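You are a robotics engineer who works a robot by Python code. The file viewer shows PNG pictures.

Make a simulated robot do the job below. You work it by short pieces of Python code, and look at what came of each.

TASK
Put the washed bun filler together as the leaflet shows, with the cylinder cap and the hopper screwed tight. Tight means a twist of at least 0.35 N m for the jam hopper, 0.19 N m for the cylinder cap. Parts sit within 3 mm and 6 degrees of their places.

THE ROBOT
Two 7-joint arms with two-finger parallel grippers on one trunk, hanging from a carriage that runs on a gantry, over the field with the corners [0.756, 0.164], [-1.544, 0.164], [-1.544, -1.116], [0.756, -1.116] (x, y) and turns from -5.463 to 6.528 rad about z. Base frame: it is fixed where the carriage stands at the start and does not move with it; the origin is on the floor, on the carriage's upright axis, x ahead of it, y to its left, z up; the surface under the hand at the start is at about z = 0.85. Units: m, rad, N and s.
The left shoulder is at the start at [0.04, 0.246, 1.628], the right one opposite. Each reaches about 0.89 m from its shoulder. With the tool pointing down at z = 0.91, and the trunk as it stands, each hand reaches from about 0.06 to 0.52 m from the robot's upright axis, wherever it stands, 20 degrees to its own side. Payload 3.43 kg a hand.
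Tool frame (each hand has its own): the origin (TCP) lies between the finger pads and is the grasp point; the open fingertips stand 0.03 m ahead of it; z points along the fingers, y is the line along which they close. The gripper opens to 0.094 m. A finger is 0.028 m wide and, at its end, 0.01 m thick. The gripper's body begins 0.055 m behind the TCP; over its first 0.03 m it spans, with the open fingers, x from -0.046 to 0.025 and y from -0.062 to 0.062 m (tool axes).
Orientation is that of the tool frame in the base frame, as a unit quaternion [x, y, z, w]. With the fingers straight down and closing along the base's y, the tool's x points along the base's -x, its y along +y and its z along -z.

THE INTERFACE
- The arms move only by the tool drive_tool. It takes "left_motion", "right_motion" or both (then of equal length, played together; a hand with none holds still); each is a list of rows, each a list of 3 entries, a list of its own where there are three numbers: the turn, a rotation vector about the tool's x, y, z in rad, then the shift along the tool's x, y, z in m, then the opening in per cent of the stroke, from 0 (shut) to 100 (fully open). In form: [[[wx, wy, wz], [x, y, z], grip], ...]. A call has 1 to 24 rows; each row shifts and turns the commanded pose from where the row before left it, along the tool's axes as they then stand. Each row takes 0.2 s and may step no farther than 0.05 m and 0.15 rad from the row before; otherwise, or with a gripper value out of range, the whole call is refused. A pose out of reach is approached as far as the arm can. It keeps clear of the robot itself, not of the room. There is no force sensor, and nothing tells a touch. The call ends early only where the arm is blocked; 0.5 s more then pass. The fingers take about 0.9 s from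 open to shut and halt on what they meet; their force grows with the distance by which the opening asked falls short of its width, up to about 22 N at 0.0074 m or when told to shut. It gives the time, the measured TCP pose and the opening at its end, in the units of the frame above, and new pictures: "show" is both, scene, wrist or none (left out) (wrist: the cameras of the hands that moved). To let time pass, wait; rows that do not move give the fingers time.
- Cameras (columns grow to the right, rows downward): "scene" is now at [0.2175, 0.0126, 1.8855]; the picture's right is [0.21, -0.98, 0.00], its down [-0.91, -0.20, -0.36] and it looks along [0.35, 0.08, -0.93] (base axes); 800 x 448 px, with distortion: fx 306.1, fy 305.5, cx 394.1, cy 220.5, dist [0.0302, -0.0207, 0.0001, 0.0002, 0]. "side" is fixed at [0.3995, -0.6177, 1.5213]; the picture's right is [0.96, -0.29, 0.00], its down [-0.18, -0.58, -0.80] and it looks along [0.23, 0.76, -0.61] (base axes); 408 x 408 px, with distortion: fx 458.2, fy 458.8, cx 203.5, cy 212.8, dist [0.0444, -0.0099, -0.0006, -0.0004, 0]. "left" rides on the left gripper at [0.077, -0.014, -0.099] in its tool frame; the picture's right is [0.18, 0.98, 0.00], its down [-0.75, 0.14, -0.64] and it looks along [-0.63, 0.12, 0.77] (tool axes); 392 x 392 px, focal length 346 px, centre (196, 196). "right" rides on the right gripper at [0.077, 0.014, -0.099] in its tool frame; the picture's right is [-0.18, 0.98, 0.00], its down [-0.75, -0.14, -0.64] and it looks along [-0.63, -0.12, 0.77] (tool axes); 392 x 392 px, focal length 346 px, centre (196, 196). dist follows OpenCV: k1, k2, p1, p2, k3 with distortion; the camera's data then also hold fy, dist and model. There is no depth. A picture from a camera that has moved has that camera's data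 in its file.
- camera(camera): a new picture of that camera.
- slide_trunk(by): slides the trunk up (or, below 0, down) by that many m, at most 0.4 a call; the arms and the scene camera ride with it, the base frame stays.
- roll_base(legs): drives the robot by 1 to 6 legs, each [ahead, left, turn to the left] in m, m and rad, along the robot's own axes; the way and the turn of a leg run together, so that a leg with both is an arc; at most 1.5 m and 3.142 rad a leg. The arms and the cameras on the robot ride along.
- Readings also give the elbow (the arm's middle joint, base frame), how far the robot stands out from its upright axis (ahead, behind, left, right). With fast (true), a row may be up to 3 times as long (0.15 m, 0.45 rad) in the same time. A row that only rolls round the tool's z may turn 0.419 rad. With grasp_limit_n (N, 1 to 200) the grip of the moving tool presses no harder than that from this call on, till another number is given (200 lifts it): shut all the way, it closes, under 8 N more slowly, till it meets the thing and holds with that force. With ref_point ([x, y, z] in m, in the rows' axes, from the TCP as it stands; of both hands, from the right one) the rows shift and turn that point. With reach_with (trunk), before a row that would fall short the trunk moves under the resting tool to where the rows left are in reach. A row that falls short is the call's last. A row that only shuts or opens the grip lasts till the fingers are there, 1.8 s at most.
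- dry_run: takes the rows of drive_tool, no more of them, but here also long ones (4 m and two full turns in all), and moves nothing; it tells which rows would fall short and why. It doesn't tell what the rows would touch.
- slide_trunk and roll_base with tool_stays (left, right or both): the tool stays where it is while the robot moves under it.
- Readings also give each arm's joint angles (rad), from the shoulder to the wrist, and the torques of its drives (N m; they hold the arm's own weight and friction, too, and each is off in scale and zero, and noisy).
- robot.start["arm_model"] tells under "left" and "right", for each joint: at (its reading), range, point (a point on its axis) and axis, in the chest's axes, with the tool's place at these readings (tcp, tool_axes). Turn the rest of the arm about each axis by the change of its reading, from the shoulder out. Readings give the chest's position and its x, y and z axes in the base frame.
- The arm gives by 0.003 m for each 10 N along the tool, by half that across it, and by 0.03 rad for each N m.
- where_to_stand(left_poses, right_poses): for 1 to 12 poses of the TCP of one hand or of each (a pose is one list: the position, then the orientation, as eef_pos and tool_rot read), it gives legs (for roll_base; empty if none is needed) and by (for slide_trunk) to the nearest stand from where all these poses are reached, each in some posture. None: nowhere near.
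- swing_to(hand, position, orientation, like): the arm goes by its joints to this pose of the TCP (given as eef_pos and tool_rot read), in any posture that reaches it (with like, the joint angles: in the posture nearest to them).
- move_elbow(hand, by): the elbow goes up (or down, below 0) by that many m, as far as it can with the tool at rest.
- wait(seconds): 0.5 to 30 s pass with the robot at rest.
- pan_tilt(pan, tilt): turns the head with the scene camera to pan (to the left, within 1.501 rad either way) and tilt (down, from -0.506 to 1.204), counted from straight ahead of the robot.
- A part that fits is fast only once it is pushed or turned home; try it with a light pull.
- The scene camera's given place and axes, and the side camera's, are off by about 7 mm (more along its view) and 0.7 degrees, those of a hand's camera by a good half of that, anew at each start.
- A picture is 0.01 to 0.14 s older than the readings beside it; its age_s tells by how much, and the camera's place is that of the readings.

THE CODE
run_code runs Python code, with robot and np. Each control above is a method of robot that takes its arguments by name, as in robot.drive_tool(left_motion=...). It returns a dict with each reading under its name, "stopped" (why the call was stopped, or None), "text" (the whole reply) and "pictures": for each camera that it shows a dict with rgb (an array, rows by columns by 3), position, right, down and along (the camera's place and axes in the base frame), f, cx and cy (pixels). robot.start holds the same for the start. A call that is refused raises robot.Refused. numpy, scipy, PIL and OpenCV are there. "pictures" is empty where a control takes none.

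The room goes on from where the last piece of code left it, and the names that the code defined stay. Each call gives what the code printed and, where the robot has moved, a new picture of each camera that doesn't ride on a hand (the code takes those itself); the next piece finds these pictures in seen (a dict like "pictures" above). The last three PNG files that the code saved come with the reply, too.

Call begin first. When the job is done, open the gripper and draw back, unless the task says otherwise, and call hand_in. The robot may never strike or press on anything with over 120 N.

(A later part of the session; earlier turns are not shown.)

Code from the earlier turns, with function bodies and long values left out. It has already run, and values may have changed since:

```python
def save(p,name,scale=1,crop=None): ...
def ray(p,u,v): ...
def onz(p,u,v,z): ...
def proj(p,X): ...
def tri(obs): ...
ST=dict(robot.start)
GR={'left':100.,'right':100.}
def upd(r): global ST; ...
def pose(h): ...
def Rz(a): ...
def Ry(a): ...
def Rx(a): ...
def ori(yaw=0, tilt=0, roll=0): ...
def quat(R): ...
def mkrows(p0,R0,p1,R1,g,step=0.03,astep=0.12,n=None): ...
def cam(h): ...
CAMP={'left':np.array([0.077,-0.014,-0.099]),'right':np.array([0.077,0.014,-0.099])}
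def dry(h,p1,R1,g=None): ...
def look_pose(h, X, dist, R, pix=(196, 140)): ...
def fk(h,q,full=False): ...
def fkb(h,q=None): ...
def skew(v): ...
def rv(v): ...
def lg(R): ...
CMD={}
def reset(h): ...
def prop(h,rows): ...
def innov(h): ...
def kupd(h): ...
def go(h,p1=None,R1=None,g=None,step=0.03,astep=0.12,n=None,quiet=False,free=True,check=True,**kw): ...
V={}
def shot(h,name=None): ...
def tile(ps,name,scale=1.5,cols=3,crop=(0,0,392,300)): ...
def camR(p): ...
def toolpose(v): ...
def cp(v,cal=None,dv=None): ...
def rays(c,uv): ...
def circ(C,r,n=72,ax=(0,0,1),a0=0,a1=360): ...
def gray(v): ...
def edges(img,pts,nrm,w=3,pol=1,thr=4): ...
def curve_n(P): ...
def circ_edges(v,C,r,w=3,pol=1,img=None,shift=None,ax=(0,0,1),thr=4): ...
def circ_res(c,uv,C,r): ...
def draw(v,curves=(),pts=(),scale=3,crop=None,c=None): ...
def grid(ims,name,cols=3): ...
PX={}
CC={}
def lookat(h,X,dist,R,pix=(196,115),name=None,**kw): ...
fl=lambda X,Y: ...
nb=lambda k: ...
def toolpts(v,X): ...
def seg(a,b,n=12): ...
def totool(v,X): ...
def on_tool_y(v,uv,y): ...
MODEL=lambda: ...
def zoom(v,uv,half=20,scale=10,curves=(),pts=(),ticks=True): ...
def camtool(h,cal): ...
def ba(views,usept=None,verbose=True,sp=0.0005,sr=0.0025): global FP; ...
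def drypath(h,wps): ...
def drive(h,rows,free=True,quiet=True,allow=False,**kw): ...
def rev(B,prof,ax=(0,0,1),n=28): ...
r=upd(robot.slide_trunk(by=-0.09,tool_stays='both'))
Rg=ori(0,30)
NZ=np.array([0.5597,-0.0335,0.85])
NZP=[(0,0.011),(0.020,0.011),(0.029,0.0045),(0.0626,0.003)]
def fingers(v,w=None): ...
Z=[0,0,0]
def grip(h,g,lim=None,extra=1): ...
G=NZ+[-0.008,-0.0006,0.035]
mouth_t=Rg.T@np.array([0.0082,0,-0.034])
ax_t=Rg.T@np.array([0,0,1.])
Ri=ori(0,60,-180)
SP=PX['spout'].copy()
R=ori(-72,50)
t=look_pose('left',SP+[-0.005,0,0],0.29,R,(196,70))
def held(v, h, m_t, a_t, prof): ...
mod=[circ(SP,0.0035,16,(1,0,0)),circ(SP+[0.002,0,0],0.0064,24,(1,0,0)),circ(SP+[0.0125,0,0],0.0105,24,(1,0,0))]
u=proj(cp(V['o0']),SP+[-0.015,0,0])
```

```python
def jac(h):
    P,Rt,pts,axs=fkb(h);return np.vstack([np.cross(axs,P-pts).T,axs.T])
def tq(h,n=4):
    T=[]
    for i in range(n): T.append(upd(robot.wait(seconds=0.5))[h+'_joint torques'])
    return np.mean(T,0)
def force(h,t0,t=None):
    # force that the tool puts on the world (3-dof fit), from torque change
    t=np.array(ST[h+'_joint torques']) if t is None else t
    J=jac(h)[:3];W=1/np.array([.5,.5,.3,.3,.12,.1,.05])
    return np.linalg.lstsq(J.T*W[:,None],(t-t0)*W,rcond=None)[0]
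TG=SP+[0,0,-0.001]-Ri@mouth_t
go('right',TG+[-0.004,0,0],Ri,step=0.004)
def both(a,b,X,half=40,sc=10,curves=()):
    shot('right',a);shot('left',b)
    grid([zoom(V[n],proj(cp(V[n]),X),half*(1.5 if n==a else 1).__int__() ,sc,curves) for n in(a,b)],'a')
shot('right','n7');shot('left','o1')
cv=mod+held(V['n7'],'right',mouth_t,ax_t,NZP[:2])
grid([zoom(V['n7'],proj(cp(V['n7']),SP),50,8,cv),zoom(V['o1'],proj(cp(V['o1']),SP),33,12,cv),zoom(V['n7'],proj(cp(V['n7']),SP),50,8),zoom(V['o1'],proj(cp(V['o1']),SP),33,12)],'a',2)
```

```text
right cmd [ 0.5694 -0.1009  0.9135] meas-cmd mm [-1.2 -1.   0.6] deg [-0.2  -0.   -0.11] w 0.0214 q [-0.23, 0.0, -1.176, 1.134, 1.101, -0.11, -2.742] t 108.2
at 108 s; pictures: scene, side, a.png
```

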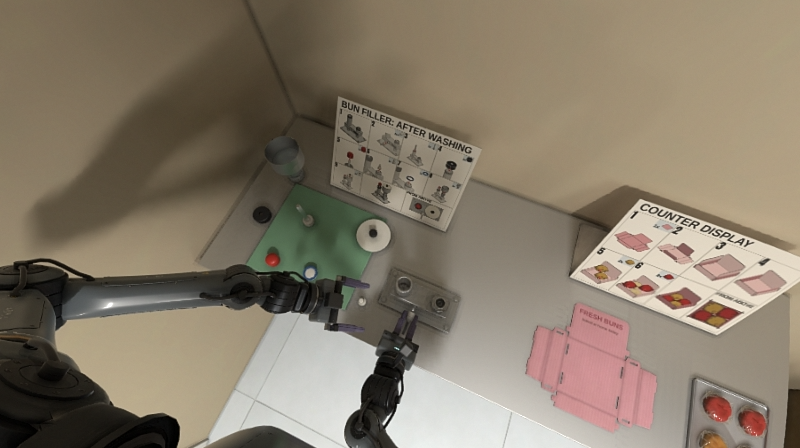

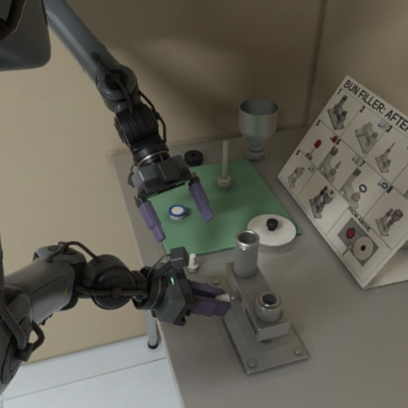

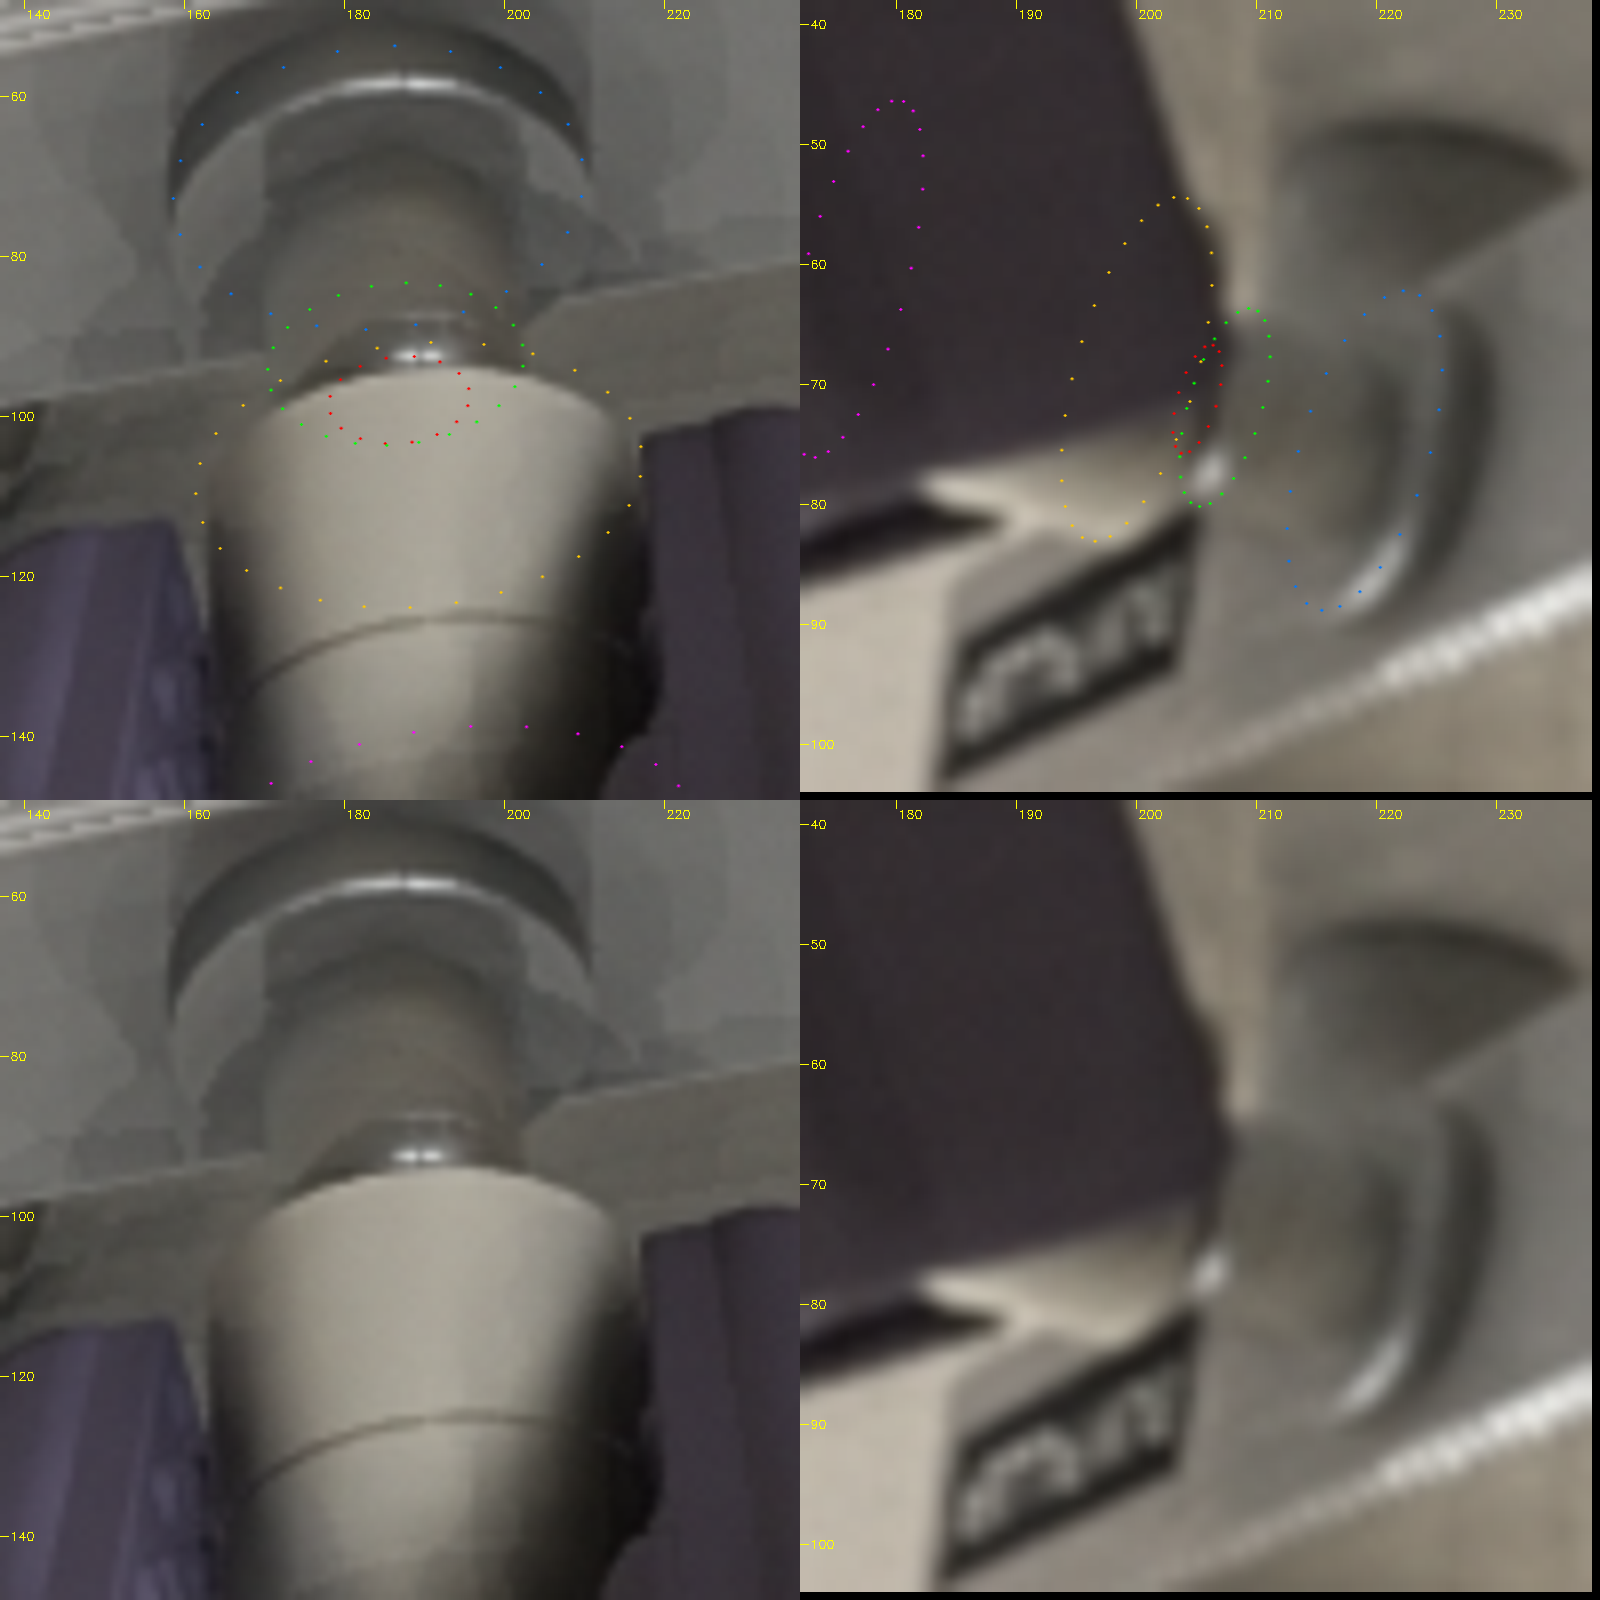

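```python
def rel(h,d,free=False,n=1,g=None,**kw):
    p,R,_=CMD[h];return drive(h,mkrows(p,R,p+np.array(d,float),R,GR[h] if g is None else g,n=n),free=free,**kw)
def push(h,d,steps,fmax,t0=None,label=''):
    d=np.array(d,float);u=d/np.linalg.norm(d);t0=np.array(ST[h+'_joint torques']) if t0 is None else t0
    for i in range(steps):
        r=rel(h,d);F=force(h,t0)
        print(i,'cmd',CMD[h][0],'inn',np.round(r['inn'][:3]*1000,1),'F',np.round(F,1),'w',ST[h+'_gripper_width'])
        if F@u>fmax or np.linalg.norm(F)>fmax+15: break
    return F
rel('right',[0.001,0.0004,0.0002])
T0=tq('right');print(T0)
push('right',[0.002,0,0],8,15,T0)
shot('right','n8');shot('left','o2')
grid([zoom(V['n8'],proj(cp(V['n8']),SP),60,7),zoom(V['o2'],proj(cp(V['o2']),SP),42,10)],'a',2)
```

```text
[-0.0025 -6.5825 -1.9475  7.0625  0.6325  1.1125  0.1875]
0 cmd [ 0.5724 -0.1005  0.9137] inn [ 0.8 -1.3 -0.8] F [ 0.7  0.2 -0.6] w 0.0214
1 cmd [ 0.5744 -0.1005  0.9137] inn [-0.2 -0.6 -0.4] F [ 1.9  0.2 -1.4] w 0.0209
2 cmd [ 0.5764 -0.1005  0.9137] inn [-1.  -1.  -0.7] F [ 2.8 -0.1 -1.8] w 0.0209
3 cmd [ 0.5784 -0.1005  0.9137] inn [-2.8 -1.4  0.4] F [ 4.4  0.  -2. ] w 0.0209
4 cmd [ 0.5804 -0.1005  0.9137] inn [-4.3 -1.4  0.4] F [ 6.3  0.7 -3.1] w 0.0209
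5 cmd [ 0.5824 -0.1005  0.9137] inn [-4.4  0.   0.2] F [ 7.6  0.6 -3.9] w 0.0209
6 cmd [ 0.5844 -0.1005  0.9137] inn [-5.  -0.4  0.8] F [ 9.5  0.7 -6.6] w 0.0209
7 cmd [ 0.5864 -0.1005  0.9137] inn [-7.3  0.3  0.3] F [11.   0.5 -7.4] w 0.0209
at 115 s; pictures: scene, side, a.png
```

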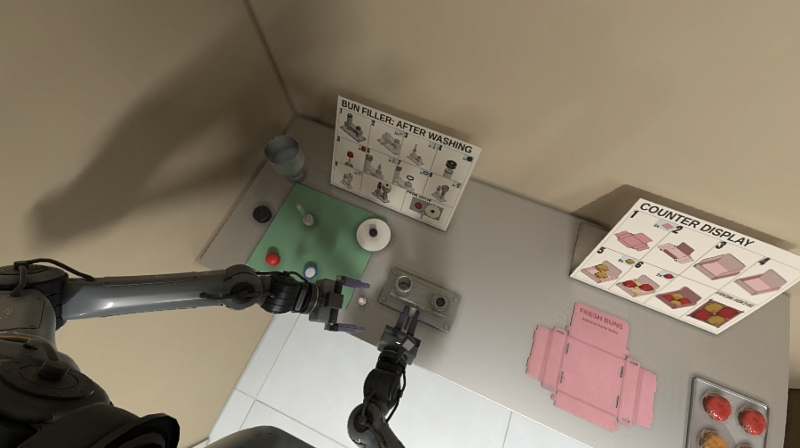

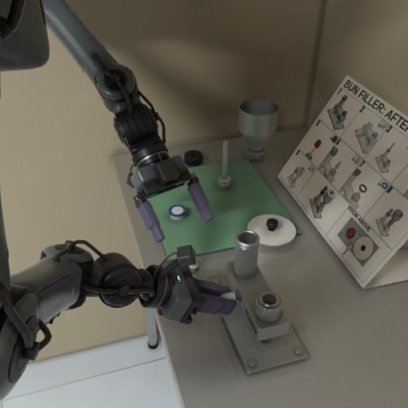

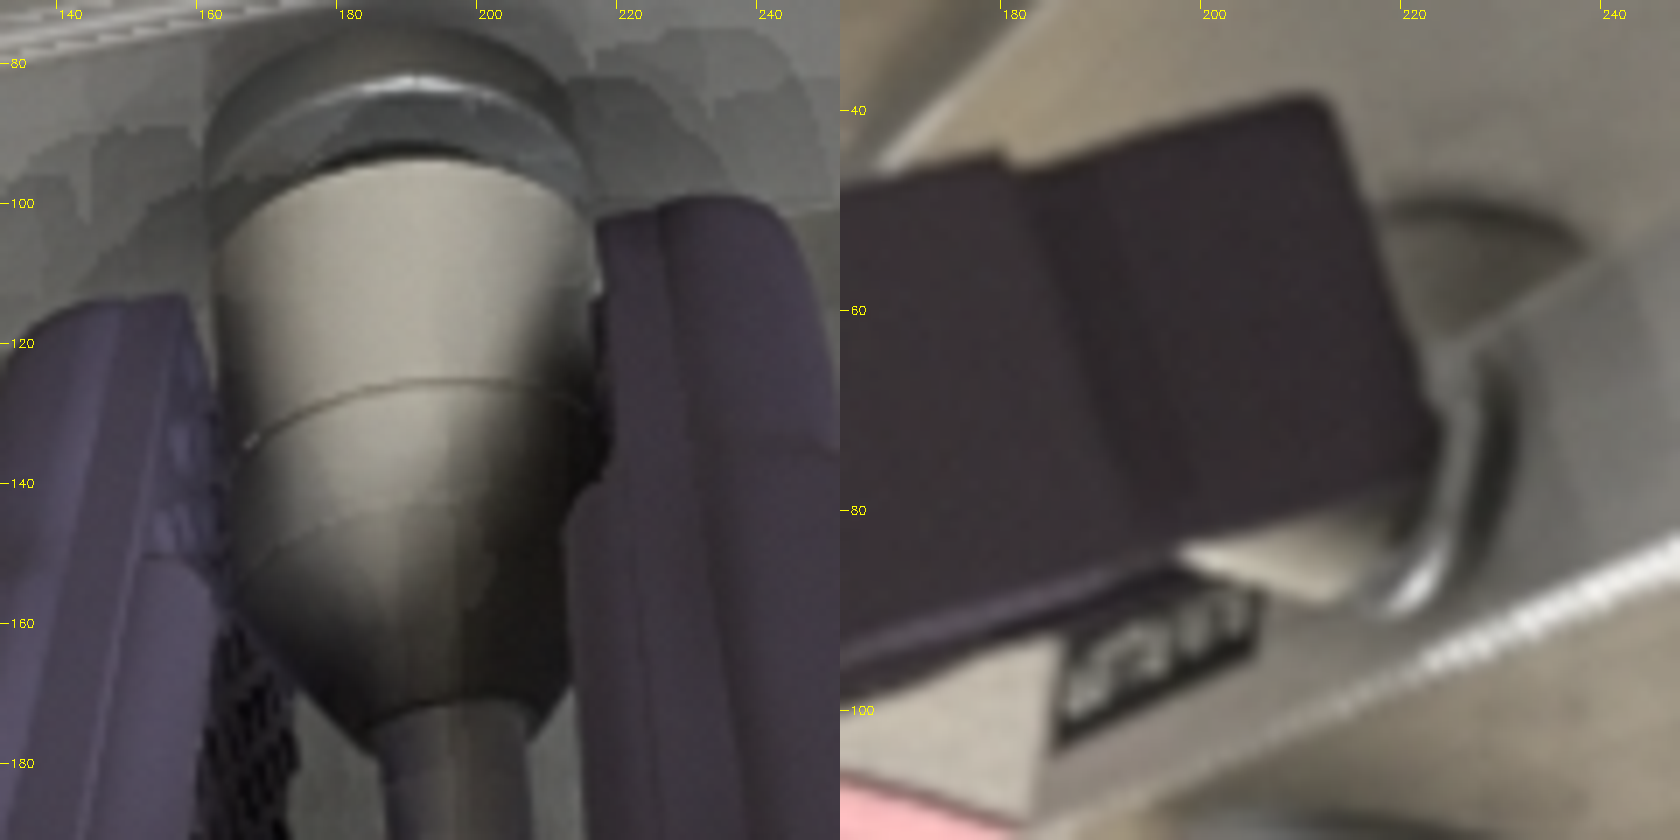

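```python
rel('right',[0,0,0.0015]);print(force('right',T0))
ims=[]
for i in range(6):
    F=push('right',[0.002,0,0.0006],1,25,T0)
    p=shot('right');ims.append(zoom(p,(190,105),40,6))
    if F[0]>22: break
grid(ims,'a',3)
```

```text
[ 9.8039  0.833  -1.2396]
0 cmd [ 0.5884 -0.1005  0.9158] inn [-9.   0.3 -1.5] F [13.   0.6 -2.9] w 0.0209
0 cmd [ 0.5904 -0.1005  0.9164] inn [-9.7  0.6 -2. ] F [14.7  0.4 -0.4] w 0.0209
0 cmd [ 0.5924 -0.1005  0.917 ] inn [-8.2 -0.1 -3. ] F [11.9  0.7  3.2] w 0.0209
0 cmd [ 0.5944 -0.1005  0.9176] inn [-9.7  0.7 -3.7] F [13.4  0.5  2.9] w 0.0209
0 cmd [ 0.5964 -0.1005  0.9182] inn [-11.7   0.7  -4.3] F [15.4  0.4  4.4] w 0.0209
0 cmd [ 0.5984 -0.1005  0.9188] inn [-13.6   0.7  -4.8] F [18.4  0.6  5.9] w 0.021
at 118 s; pictures: scene, side, a.png
```

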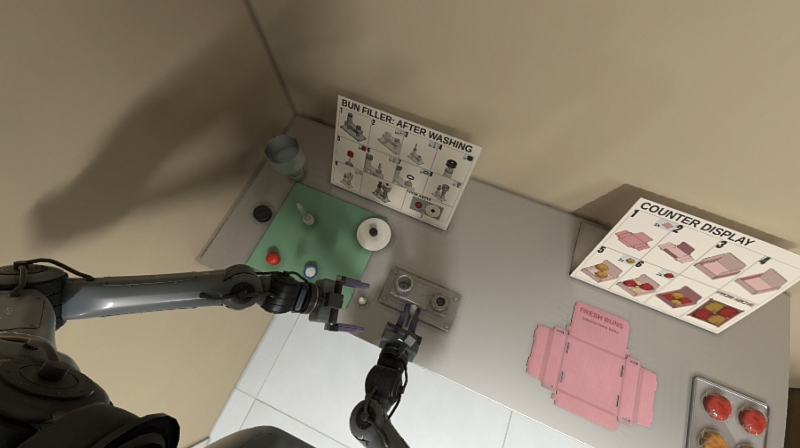

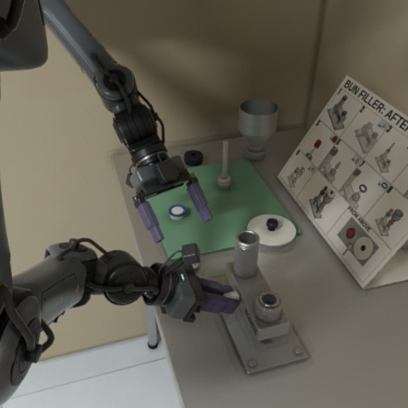

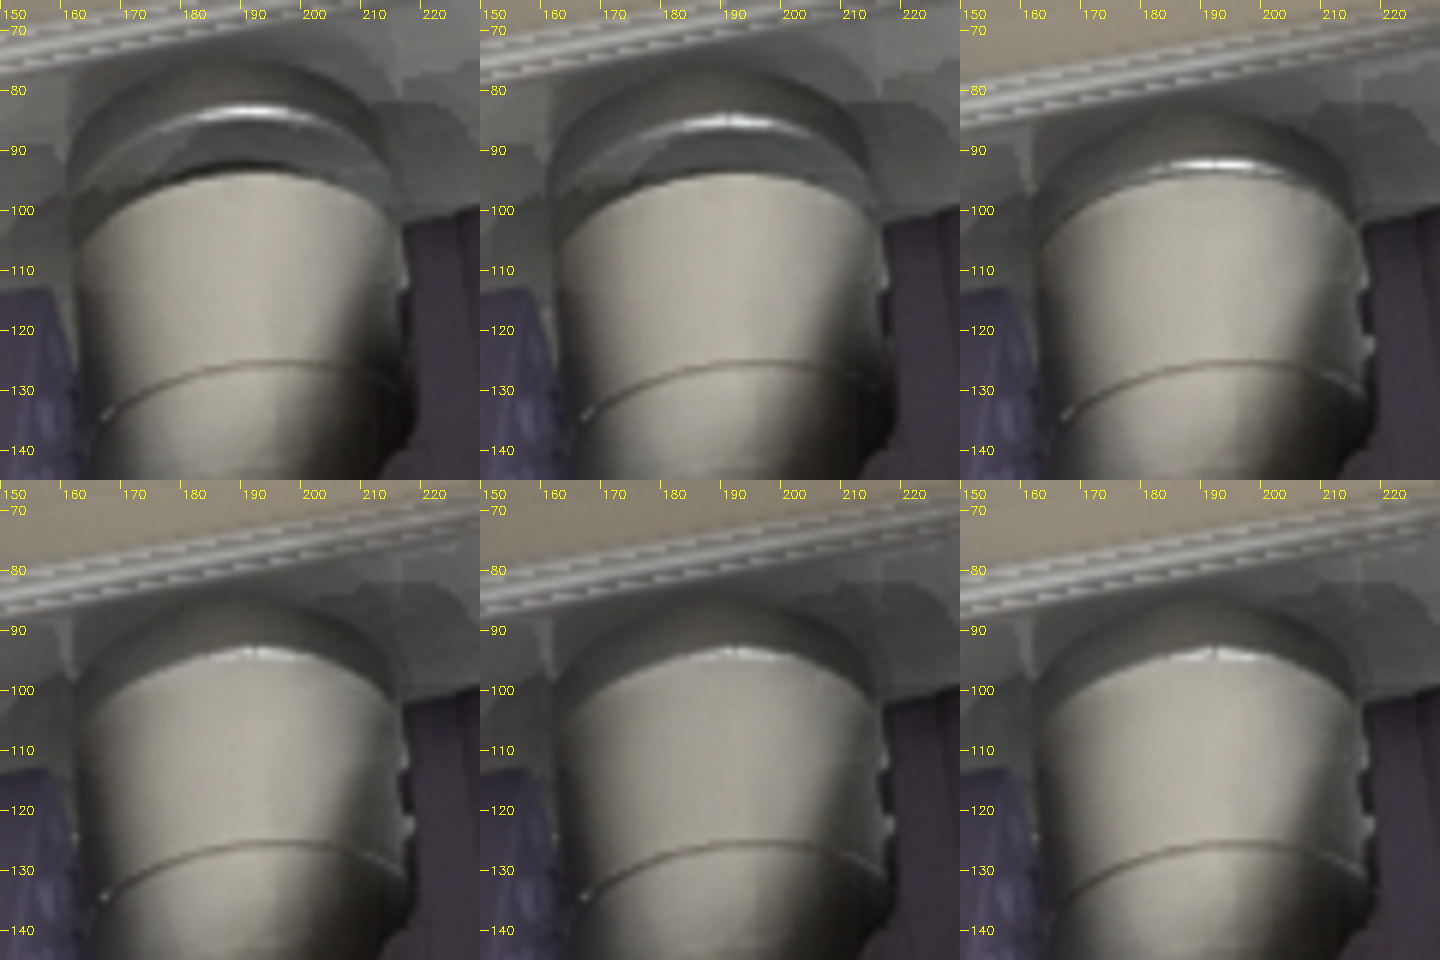

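```python
go('right',[0.585,-0.1003,0.9138],free=False,step=0.004,check=False);print(force('right',T0))
go('right',[0.581,-0.1003,0.9135],free=False,step=0.002);print(force('right',T0))
a=shot('right')
go('right',[0.585,-0.1003,0.9138],free=False,step=0.004);print(force('right',T0))
grip('right',45,None,2)
go('right',[0.53,-0.1,0.945],step=0.015)
b=shot('right','n9');c=shot('left','o3')
cv=rev(SP+[0.0125,0,0],NZP,(-1,0,0))
grid([zoom(a,(190,105),40,8),zoom(b,proj(cp(b),SP+[-0.015,0,0]),64,5,cv),zoom(c,proj(cp(c),SP+[-0.015,0,0]),53,6,cv)],'a')
```

```text
right cmd [ 0.585  -0.1003  0.9138] meas-cmd mm [-0.5  0.6 -0.4] deg [-0.16 -0.01 -0.09] w 0.021 q [-0.206, -0.003, -1.164, 1.136, 1.08, -0.129, -2.745] t 118.8
[ 0.5769  1.4479 -1.2558]
right cmd [ 0.581  -0.1003  0.9135] meas-cmd mm [2.6 0.2 0.2] deg [-0.1  -0.16 -0.19] w 0.021 q [-0.208, -0.005, -1.164, 1.129, 1.082, -0.12, -2.74] t 119.5
[-5.8551  0.5737 -0.3381]
right cmd [ 0.585  -0.1003  0.9138] meas-cmd mm [-1.4  0.2 -0.1] deg [-0.1  -0.16 -0.19] w 0.021 q [-0.206, -0.005, -1.164, 1.129, 1.082, -0.122, -2.74] t 120.0
[ 0.954   2.1805 -5.2317]
right width 0.042 inn [-0.3 -0.4 -1.5]
right cmd [ 0.5296 -0.0998  0.9445] meas-cmd mm [-1.4  0.6 -1.8] deg [-0.1  -0.1  -0.19] w 0.042 q [-0.311, 0.051, -1.236, 1.293, 1.185, -0.112, -2.829] t 122.7
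at 123 s; pictures: scene, side, a.png
```

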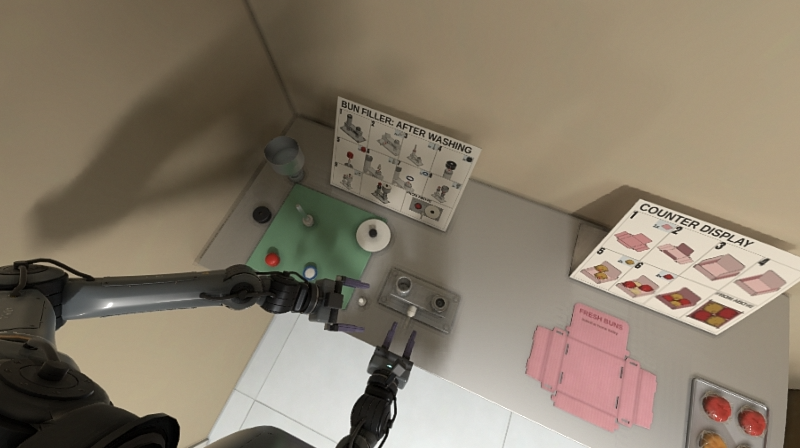

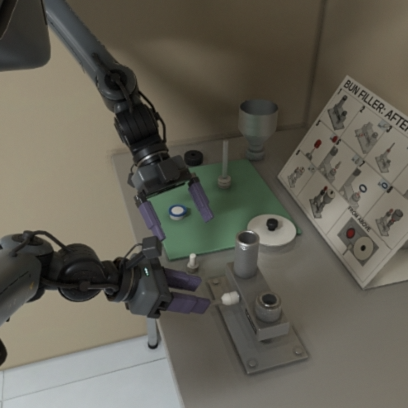

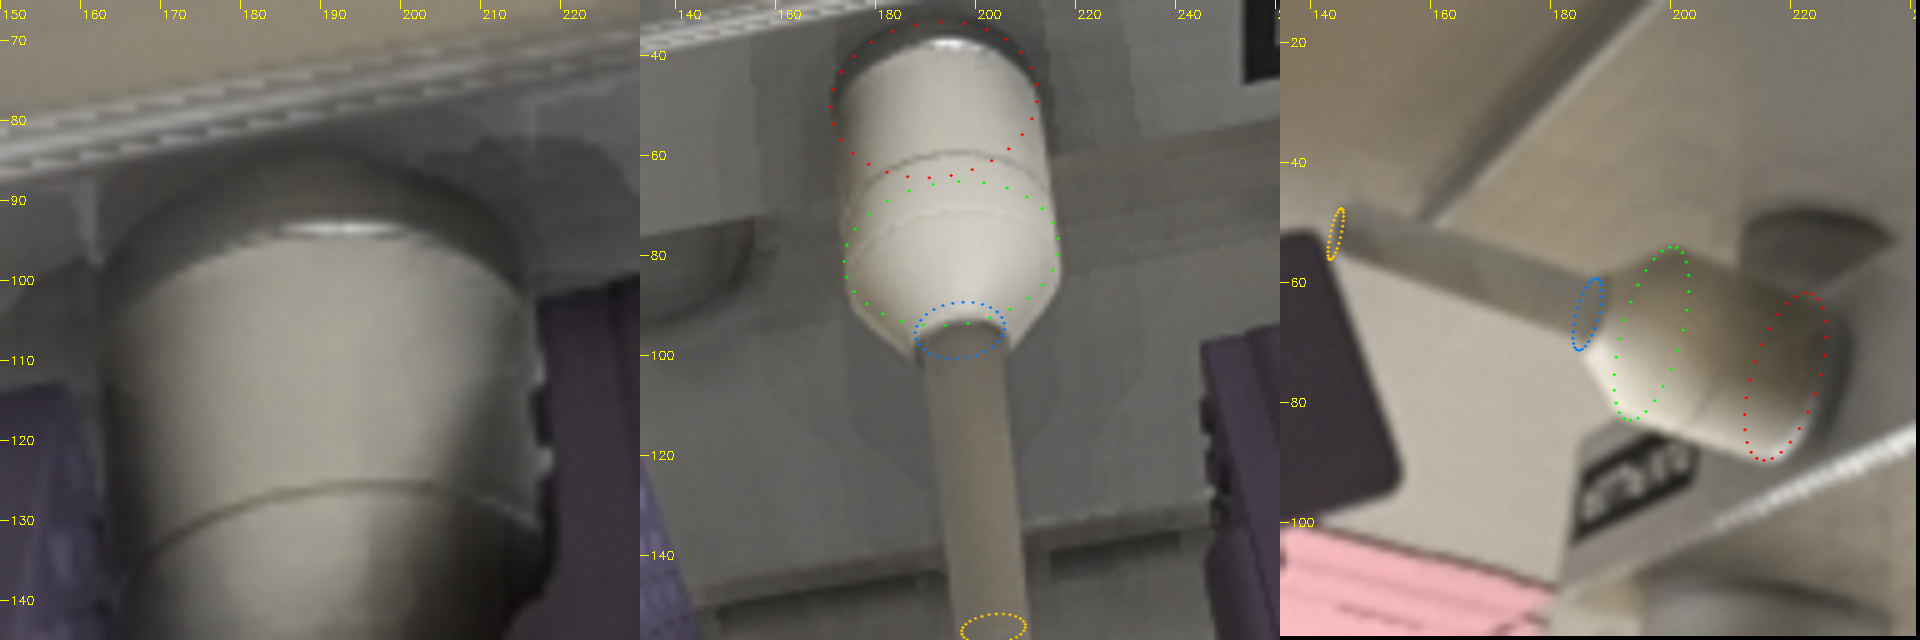

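```python
go('right',[0.50,-0.2,1.02])
go('right',[0.50,-0.28,1.05],ori(0,45,-90))
go('right',[0.52,-0.36,1.06],ori(20,40,0))
go('left',[0.55,0.1,1.08],ori(-40,30))
PI=np.array([0.735,0.303,0.85])
for n,R,X,dist in(('p0',ori(10,20),[0.72,0.33,0.90],0.33),('p1',ori(55,15),[0.72,0.33,0.90],0.31)):
    t=look_pose('left',X,dist,R,(196,120));print(t)
    try: go('left',t,R);shot('left',n);print(ST['left_elbow'])
    except RuntimeError as e: print(e)
grid([draw(V[n],[],[],2.5) for n in('p0','p1') if n in V],'a')
```

```text
right cmd [ 0.4999 -0.2001  1.0196] meas-cmd mm [-0.4 -0.3 -1.1] deg [-0.04  0.02  0.01] w 0.042 q [-0.428, 0.41, -1.274, 1.82, 1.269, -0.168, -2.971] t 124.2
right cmd [ 0.4998 -0.2801  1.0499] meas-cmd mm [-0.4 -0.4 -0.2] deg [-0.09 -0.08 -0.21] w 0.042 q [-0.661, 0.599, -0.946, 2.197, 1.038, -0.471, -1.499] t 127.5
right cmd [ 0.52   -0.3599  1.06  ] meas-cmd mm [0.3 0.4 0. ] deg [ 0.02  0.12 -0.25] w 0.042 q [-0.785, 1.096, -0.593, 2.299, 0.449, -0.527, 0.532] t 130.4
left cmd [0.5498 0.1004 1.0804] meas-cmd mm [-0.5  0.9  0.9] deg [-0.07 -0.09 -0.1 ] w 0.094 q [-0.105, 1.281, -0.96, 2.361, -0.155, -0.709, 0.908] t 132.1
[0.5901 0.2922 1.0572]
left cmd [0.5902 0.2924 1.0572] meas-cmd mm [ 0.3  0.4 -0.2] deg [0.09 0.01 0.04] w 0.094 q [-0.08, 1.489, -0.824, 2.159, -0.414, -0.688, 1.925] t 134.1
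[0.3583, 0.4721, 1.4849]
[0.6693 0.235  1.0536]
left cmd [0.6696 0.2347 1.0532] meas-cmd mm [ 0.8 -0.6 -0.8] deg [ 0.09  0.28 -0.08] w 0.094 q [-0.204, 0.098, 0.26, 1.965, -0.829, -1.613, 1.557] t 139.0
[0.3024, 0.1753, 1.2025]
at 139 s; pictures: scene, side, a.png
```

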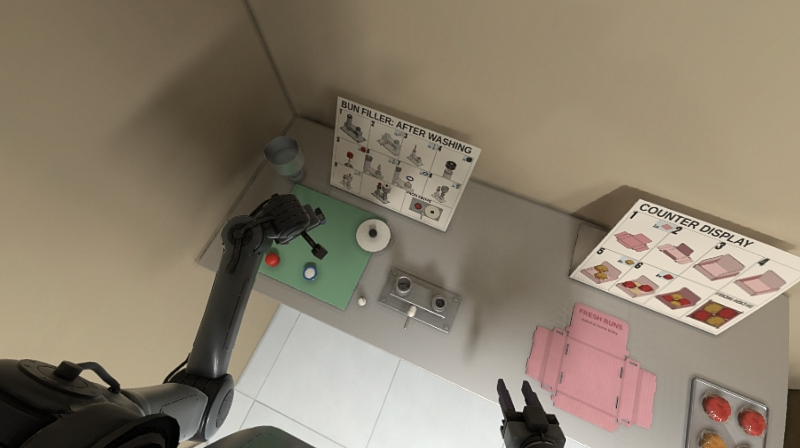

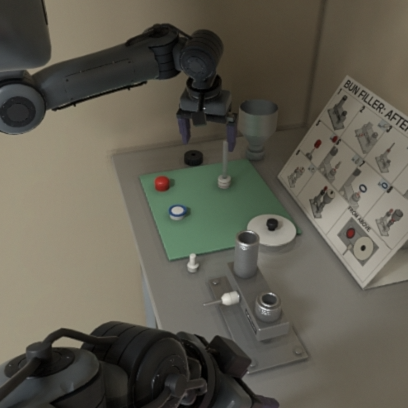

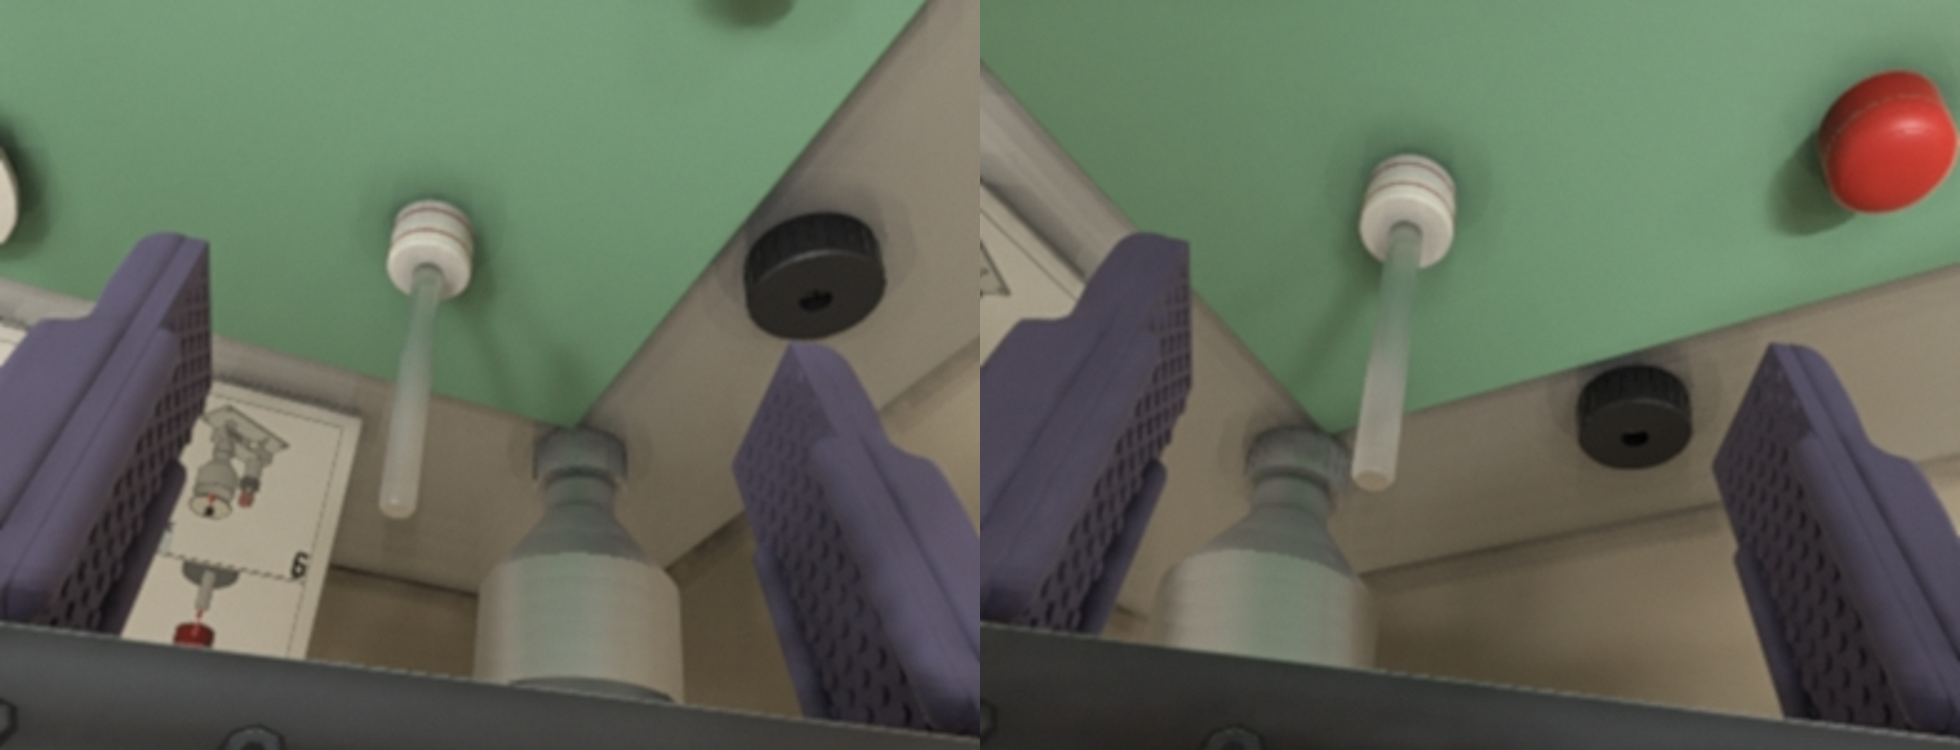

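```python
def T2(*obs,s=2.5): return tri([(cp(V[n]),(u+.5)/s,(v+.5)/s) for n,u,v in obs])
rt,e=T2(('p0',397,511),('p1',393,481));print('rodtop',rt,e)
ph,e=T2(('p0',429,268),('p1',426,231));print('head top',ph,e)
cpc,e=T2(('p0',815,299),('p1',654,437));print('cap top',cpc,e)
hn,e=T2(('p0',579,470),('p1',316,472));print('hopper nut top',hn,e)
PI=np.array([ph[0],ph[1],0.854]);PIP=[(0,0.0155),(0.025,0.0155),(0.025,0.005),(rt[2]-0.854,0.005)]
CAPP=[(0,0.026),(0.022,0.026),(0.022,0.006)]
ims=[]
for n in('p0','p1'):
    ims.append(zoom(V[n],proj(cp(V[n]),PI+[0,0,0.07]),80,5,rev(PI,PIP)))
    ims.append(zoom(V[n],proj(cp(V[n]),cpc),40,10,rev(cpc-[0,0,0.022],CAPP)))
grid(ims,'a',2)
```

```text
rodtop [0.7373 0.3084 0.9891] [0.0002, 0.0002]
head top [0.7377 0.3085 0.8805] [0.0006, 0.0006]
cap top [0.6982 0.46   0.8725] [0.0003, 0.0003]
hopper nut top [0.8747 0.4374 0.8627] [0.0003, 0.0003]
at 139 s; pictures: a.png
```

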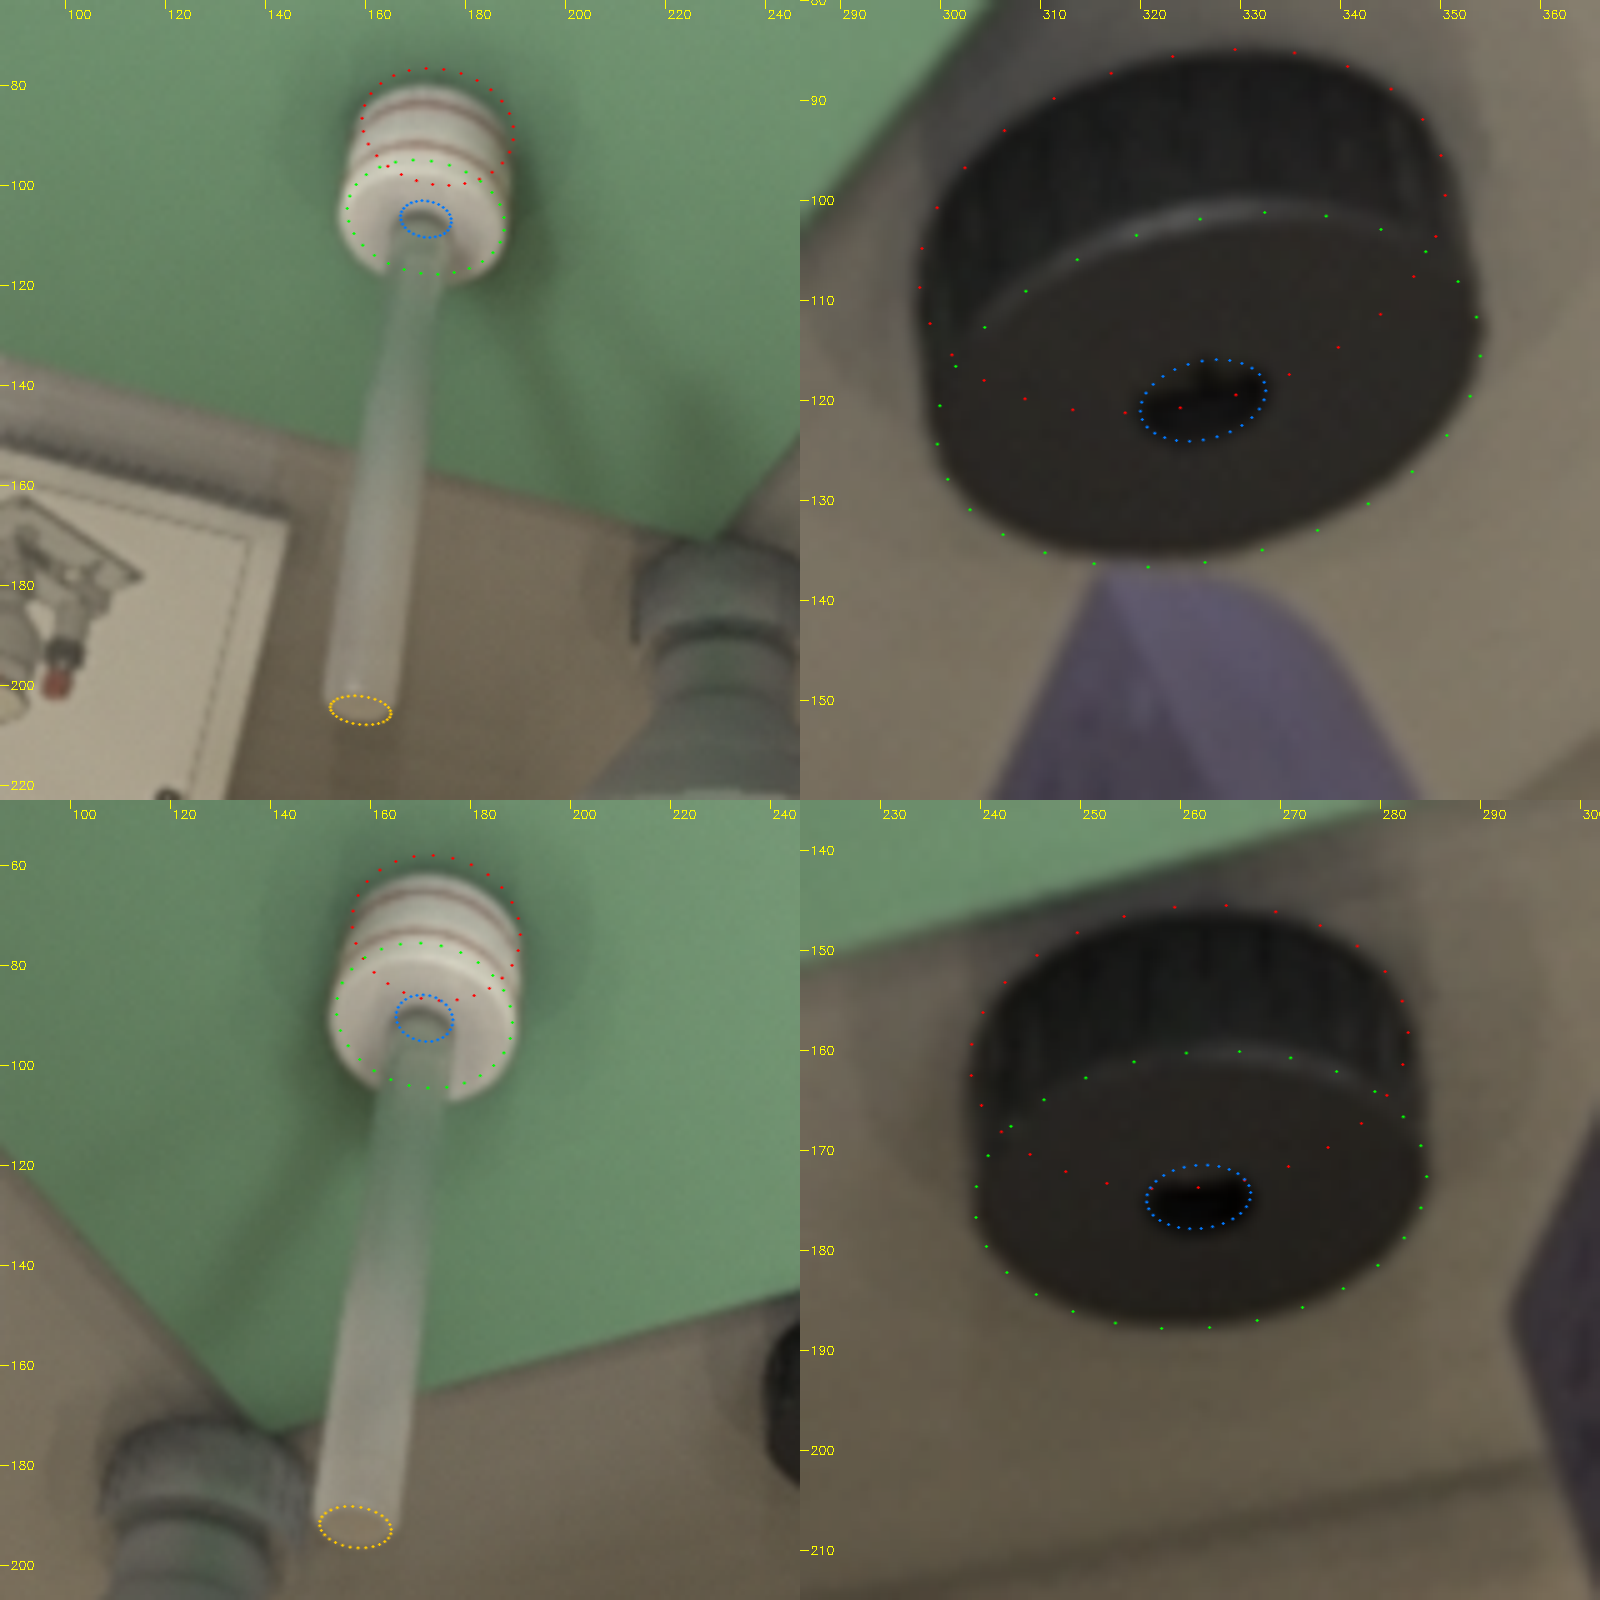

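```python
PI=np.array([0.7375,0.3085,0.855]);PIP=[(0,0.0145),(0.003,0.016),(0.027,0.016),(0.027,0.0058),(0.134,0.0058)]
CY=CC['cyl'][:3].copy();SO=CC['sock'][:3].copy()
Rg=ori(55,0)
go('left',[PI[0],PI[1],1.04],Rg,g=45)
p=shot('left','p2');grid([draw(p,rev(PI,PIP),[],3)],'a')
for yaw in(-45,-80):
  print(yaw,drypath('left',[([PI[0],PI[1],0.982],Rg,2),([PI[0],PI[1],1.06],Rg,2),([0.68,0.12,1.15],ori(-10),6),([CY[0],CY[1],1.15],ori(yaw),6),([CY[0],CY[1],1.04],ori(yaw),3)]))
```

```text
left cmd [0.7377 0.3082 1.0398] meas-cmd mm [ 0.5 -0.7 -0.4] deg [-0.2  -0.11 -0.23] w 0.0425 q [0.208, -0.012, 0.653, 1.538, -0.819, -1.754, 1.122] t 140.4
-45 left hand would fall short: row 7, 8, 9, 10, 11, 12, 13, 14, 15, 16, 17, 18, 19 (row 7: the arm would meet the robot's body; short by 0.009 m and 0.052 rad; another posture of the arm reaches the last pose; with reach_with the robot looks for a place from which the rows are in reach)
-80 left hand would fall short: row 7, 8, 9, 10, 11, 12, 13, 14, 15, 16, 17, 18, 19 (row 7: the arm would meet the robot's body; short by 0.009 m and 0.052 rad; another posture of the arm reaches the last pose; with reach_with the robot looks for a place from which the rows are in reach)
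at 140 s; pictures: scene, side, a.png
```

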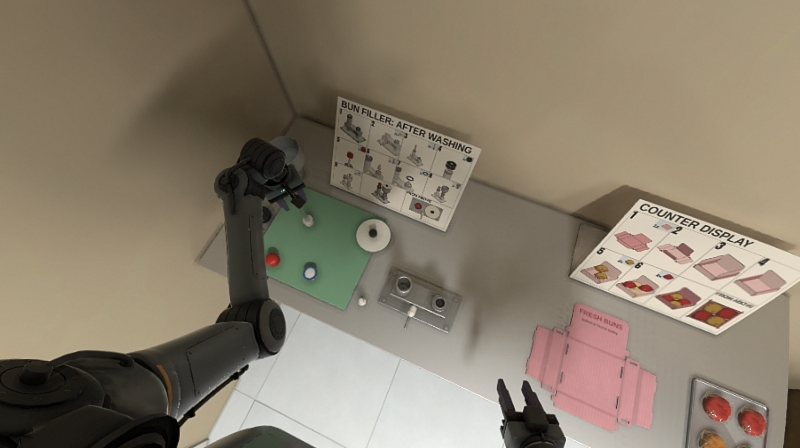

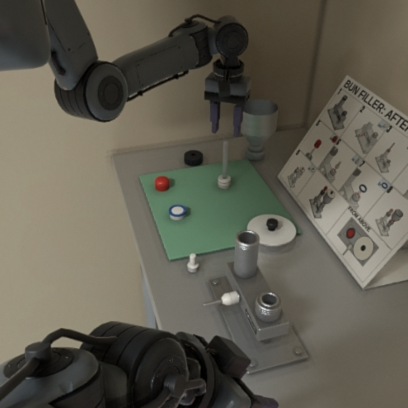

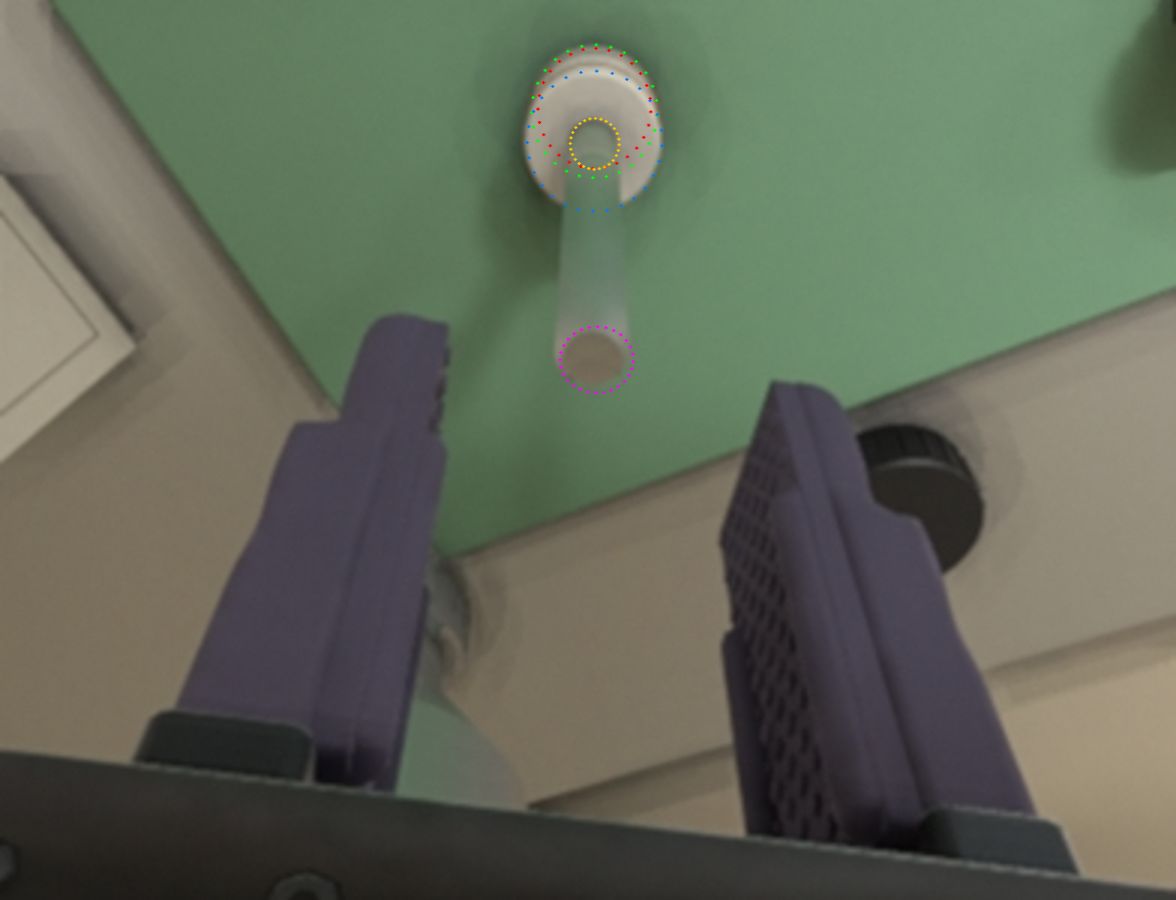

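```python
go('left',[PI[0],PI[1],1.07],ori(10))
r=upd(robot.slide_trunk(by=0.09,tool_stays='both'));print(r['stopped'],r['left_joint angles'],r['left_elbow'],r['chest position'])
reset('left');reset('right')
r=upd(robot.move_elbow(hand='left',by=0.15));print(r['text'])
reset('left')
for yaw0 in(10,-30):
 for yaw in(-45,-80):
  print(yaw0,yaw,drypath('left',[([PI[0],PI[1],1.04],ori(yaw0),2),([PI[0],PI[1],0.982],ori(yaw0),2),([PI[0],PI[1],1.06],ori(yaw0),2),([0.68,0.12,1.15],ori(-40),6),([CY[0],CY[1],1.15],ori(yaw),6),([CY[0],CY[1],1.04],ori(yaw),3)]))
```

```text
Traceback (most recent call last):
  File "code36", line 2, in <module>
    go('left',[PI[0],PI[1],1.07],ori(10))
    ~~^^^^^^^^^^^^^^^^^^^^^^^^^^^^^^^^^^^
  File "code10", line 42, in go
    if 'every row' not in d: raise RuntimeError(d)
                             ^^^^^^^^^^^^^^^^^^^^^
RuntimeError: left hand would fall short: row 7 (row 7: the arm would meet the robot's body; short by 0.004 m and 0.105 rad; another posture of the arm reaches the last pose; with reach_with the robot looks for a place from which the rows are in reach)
at 140 s; pictures: scene, side
```

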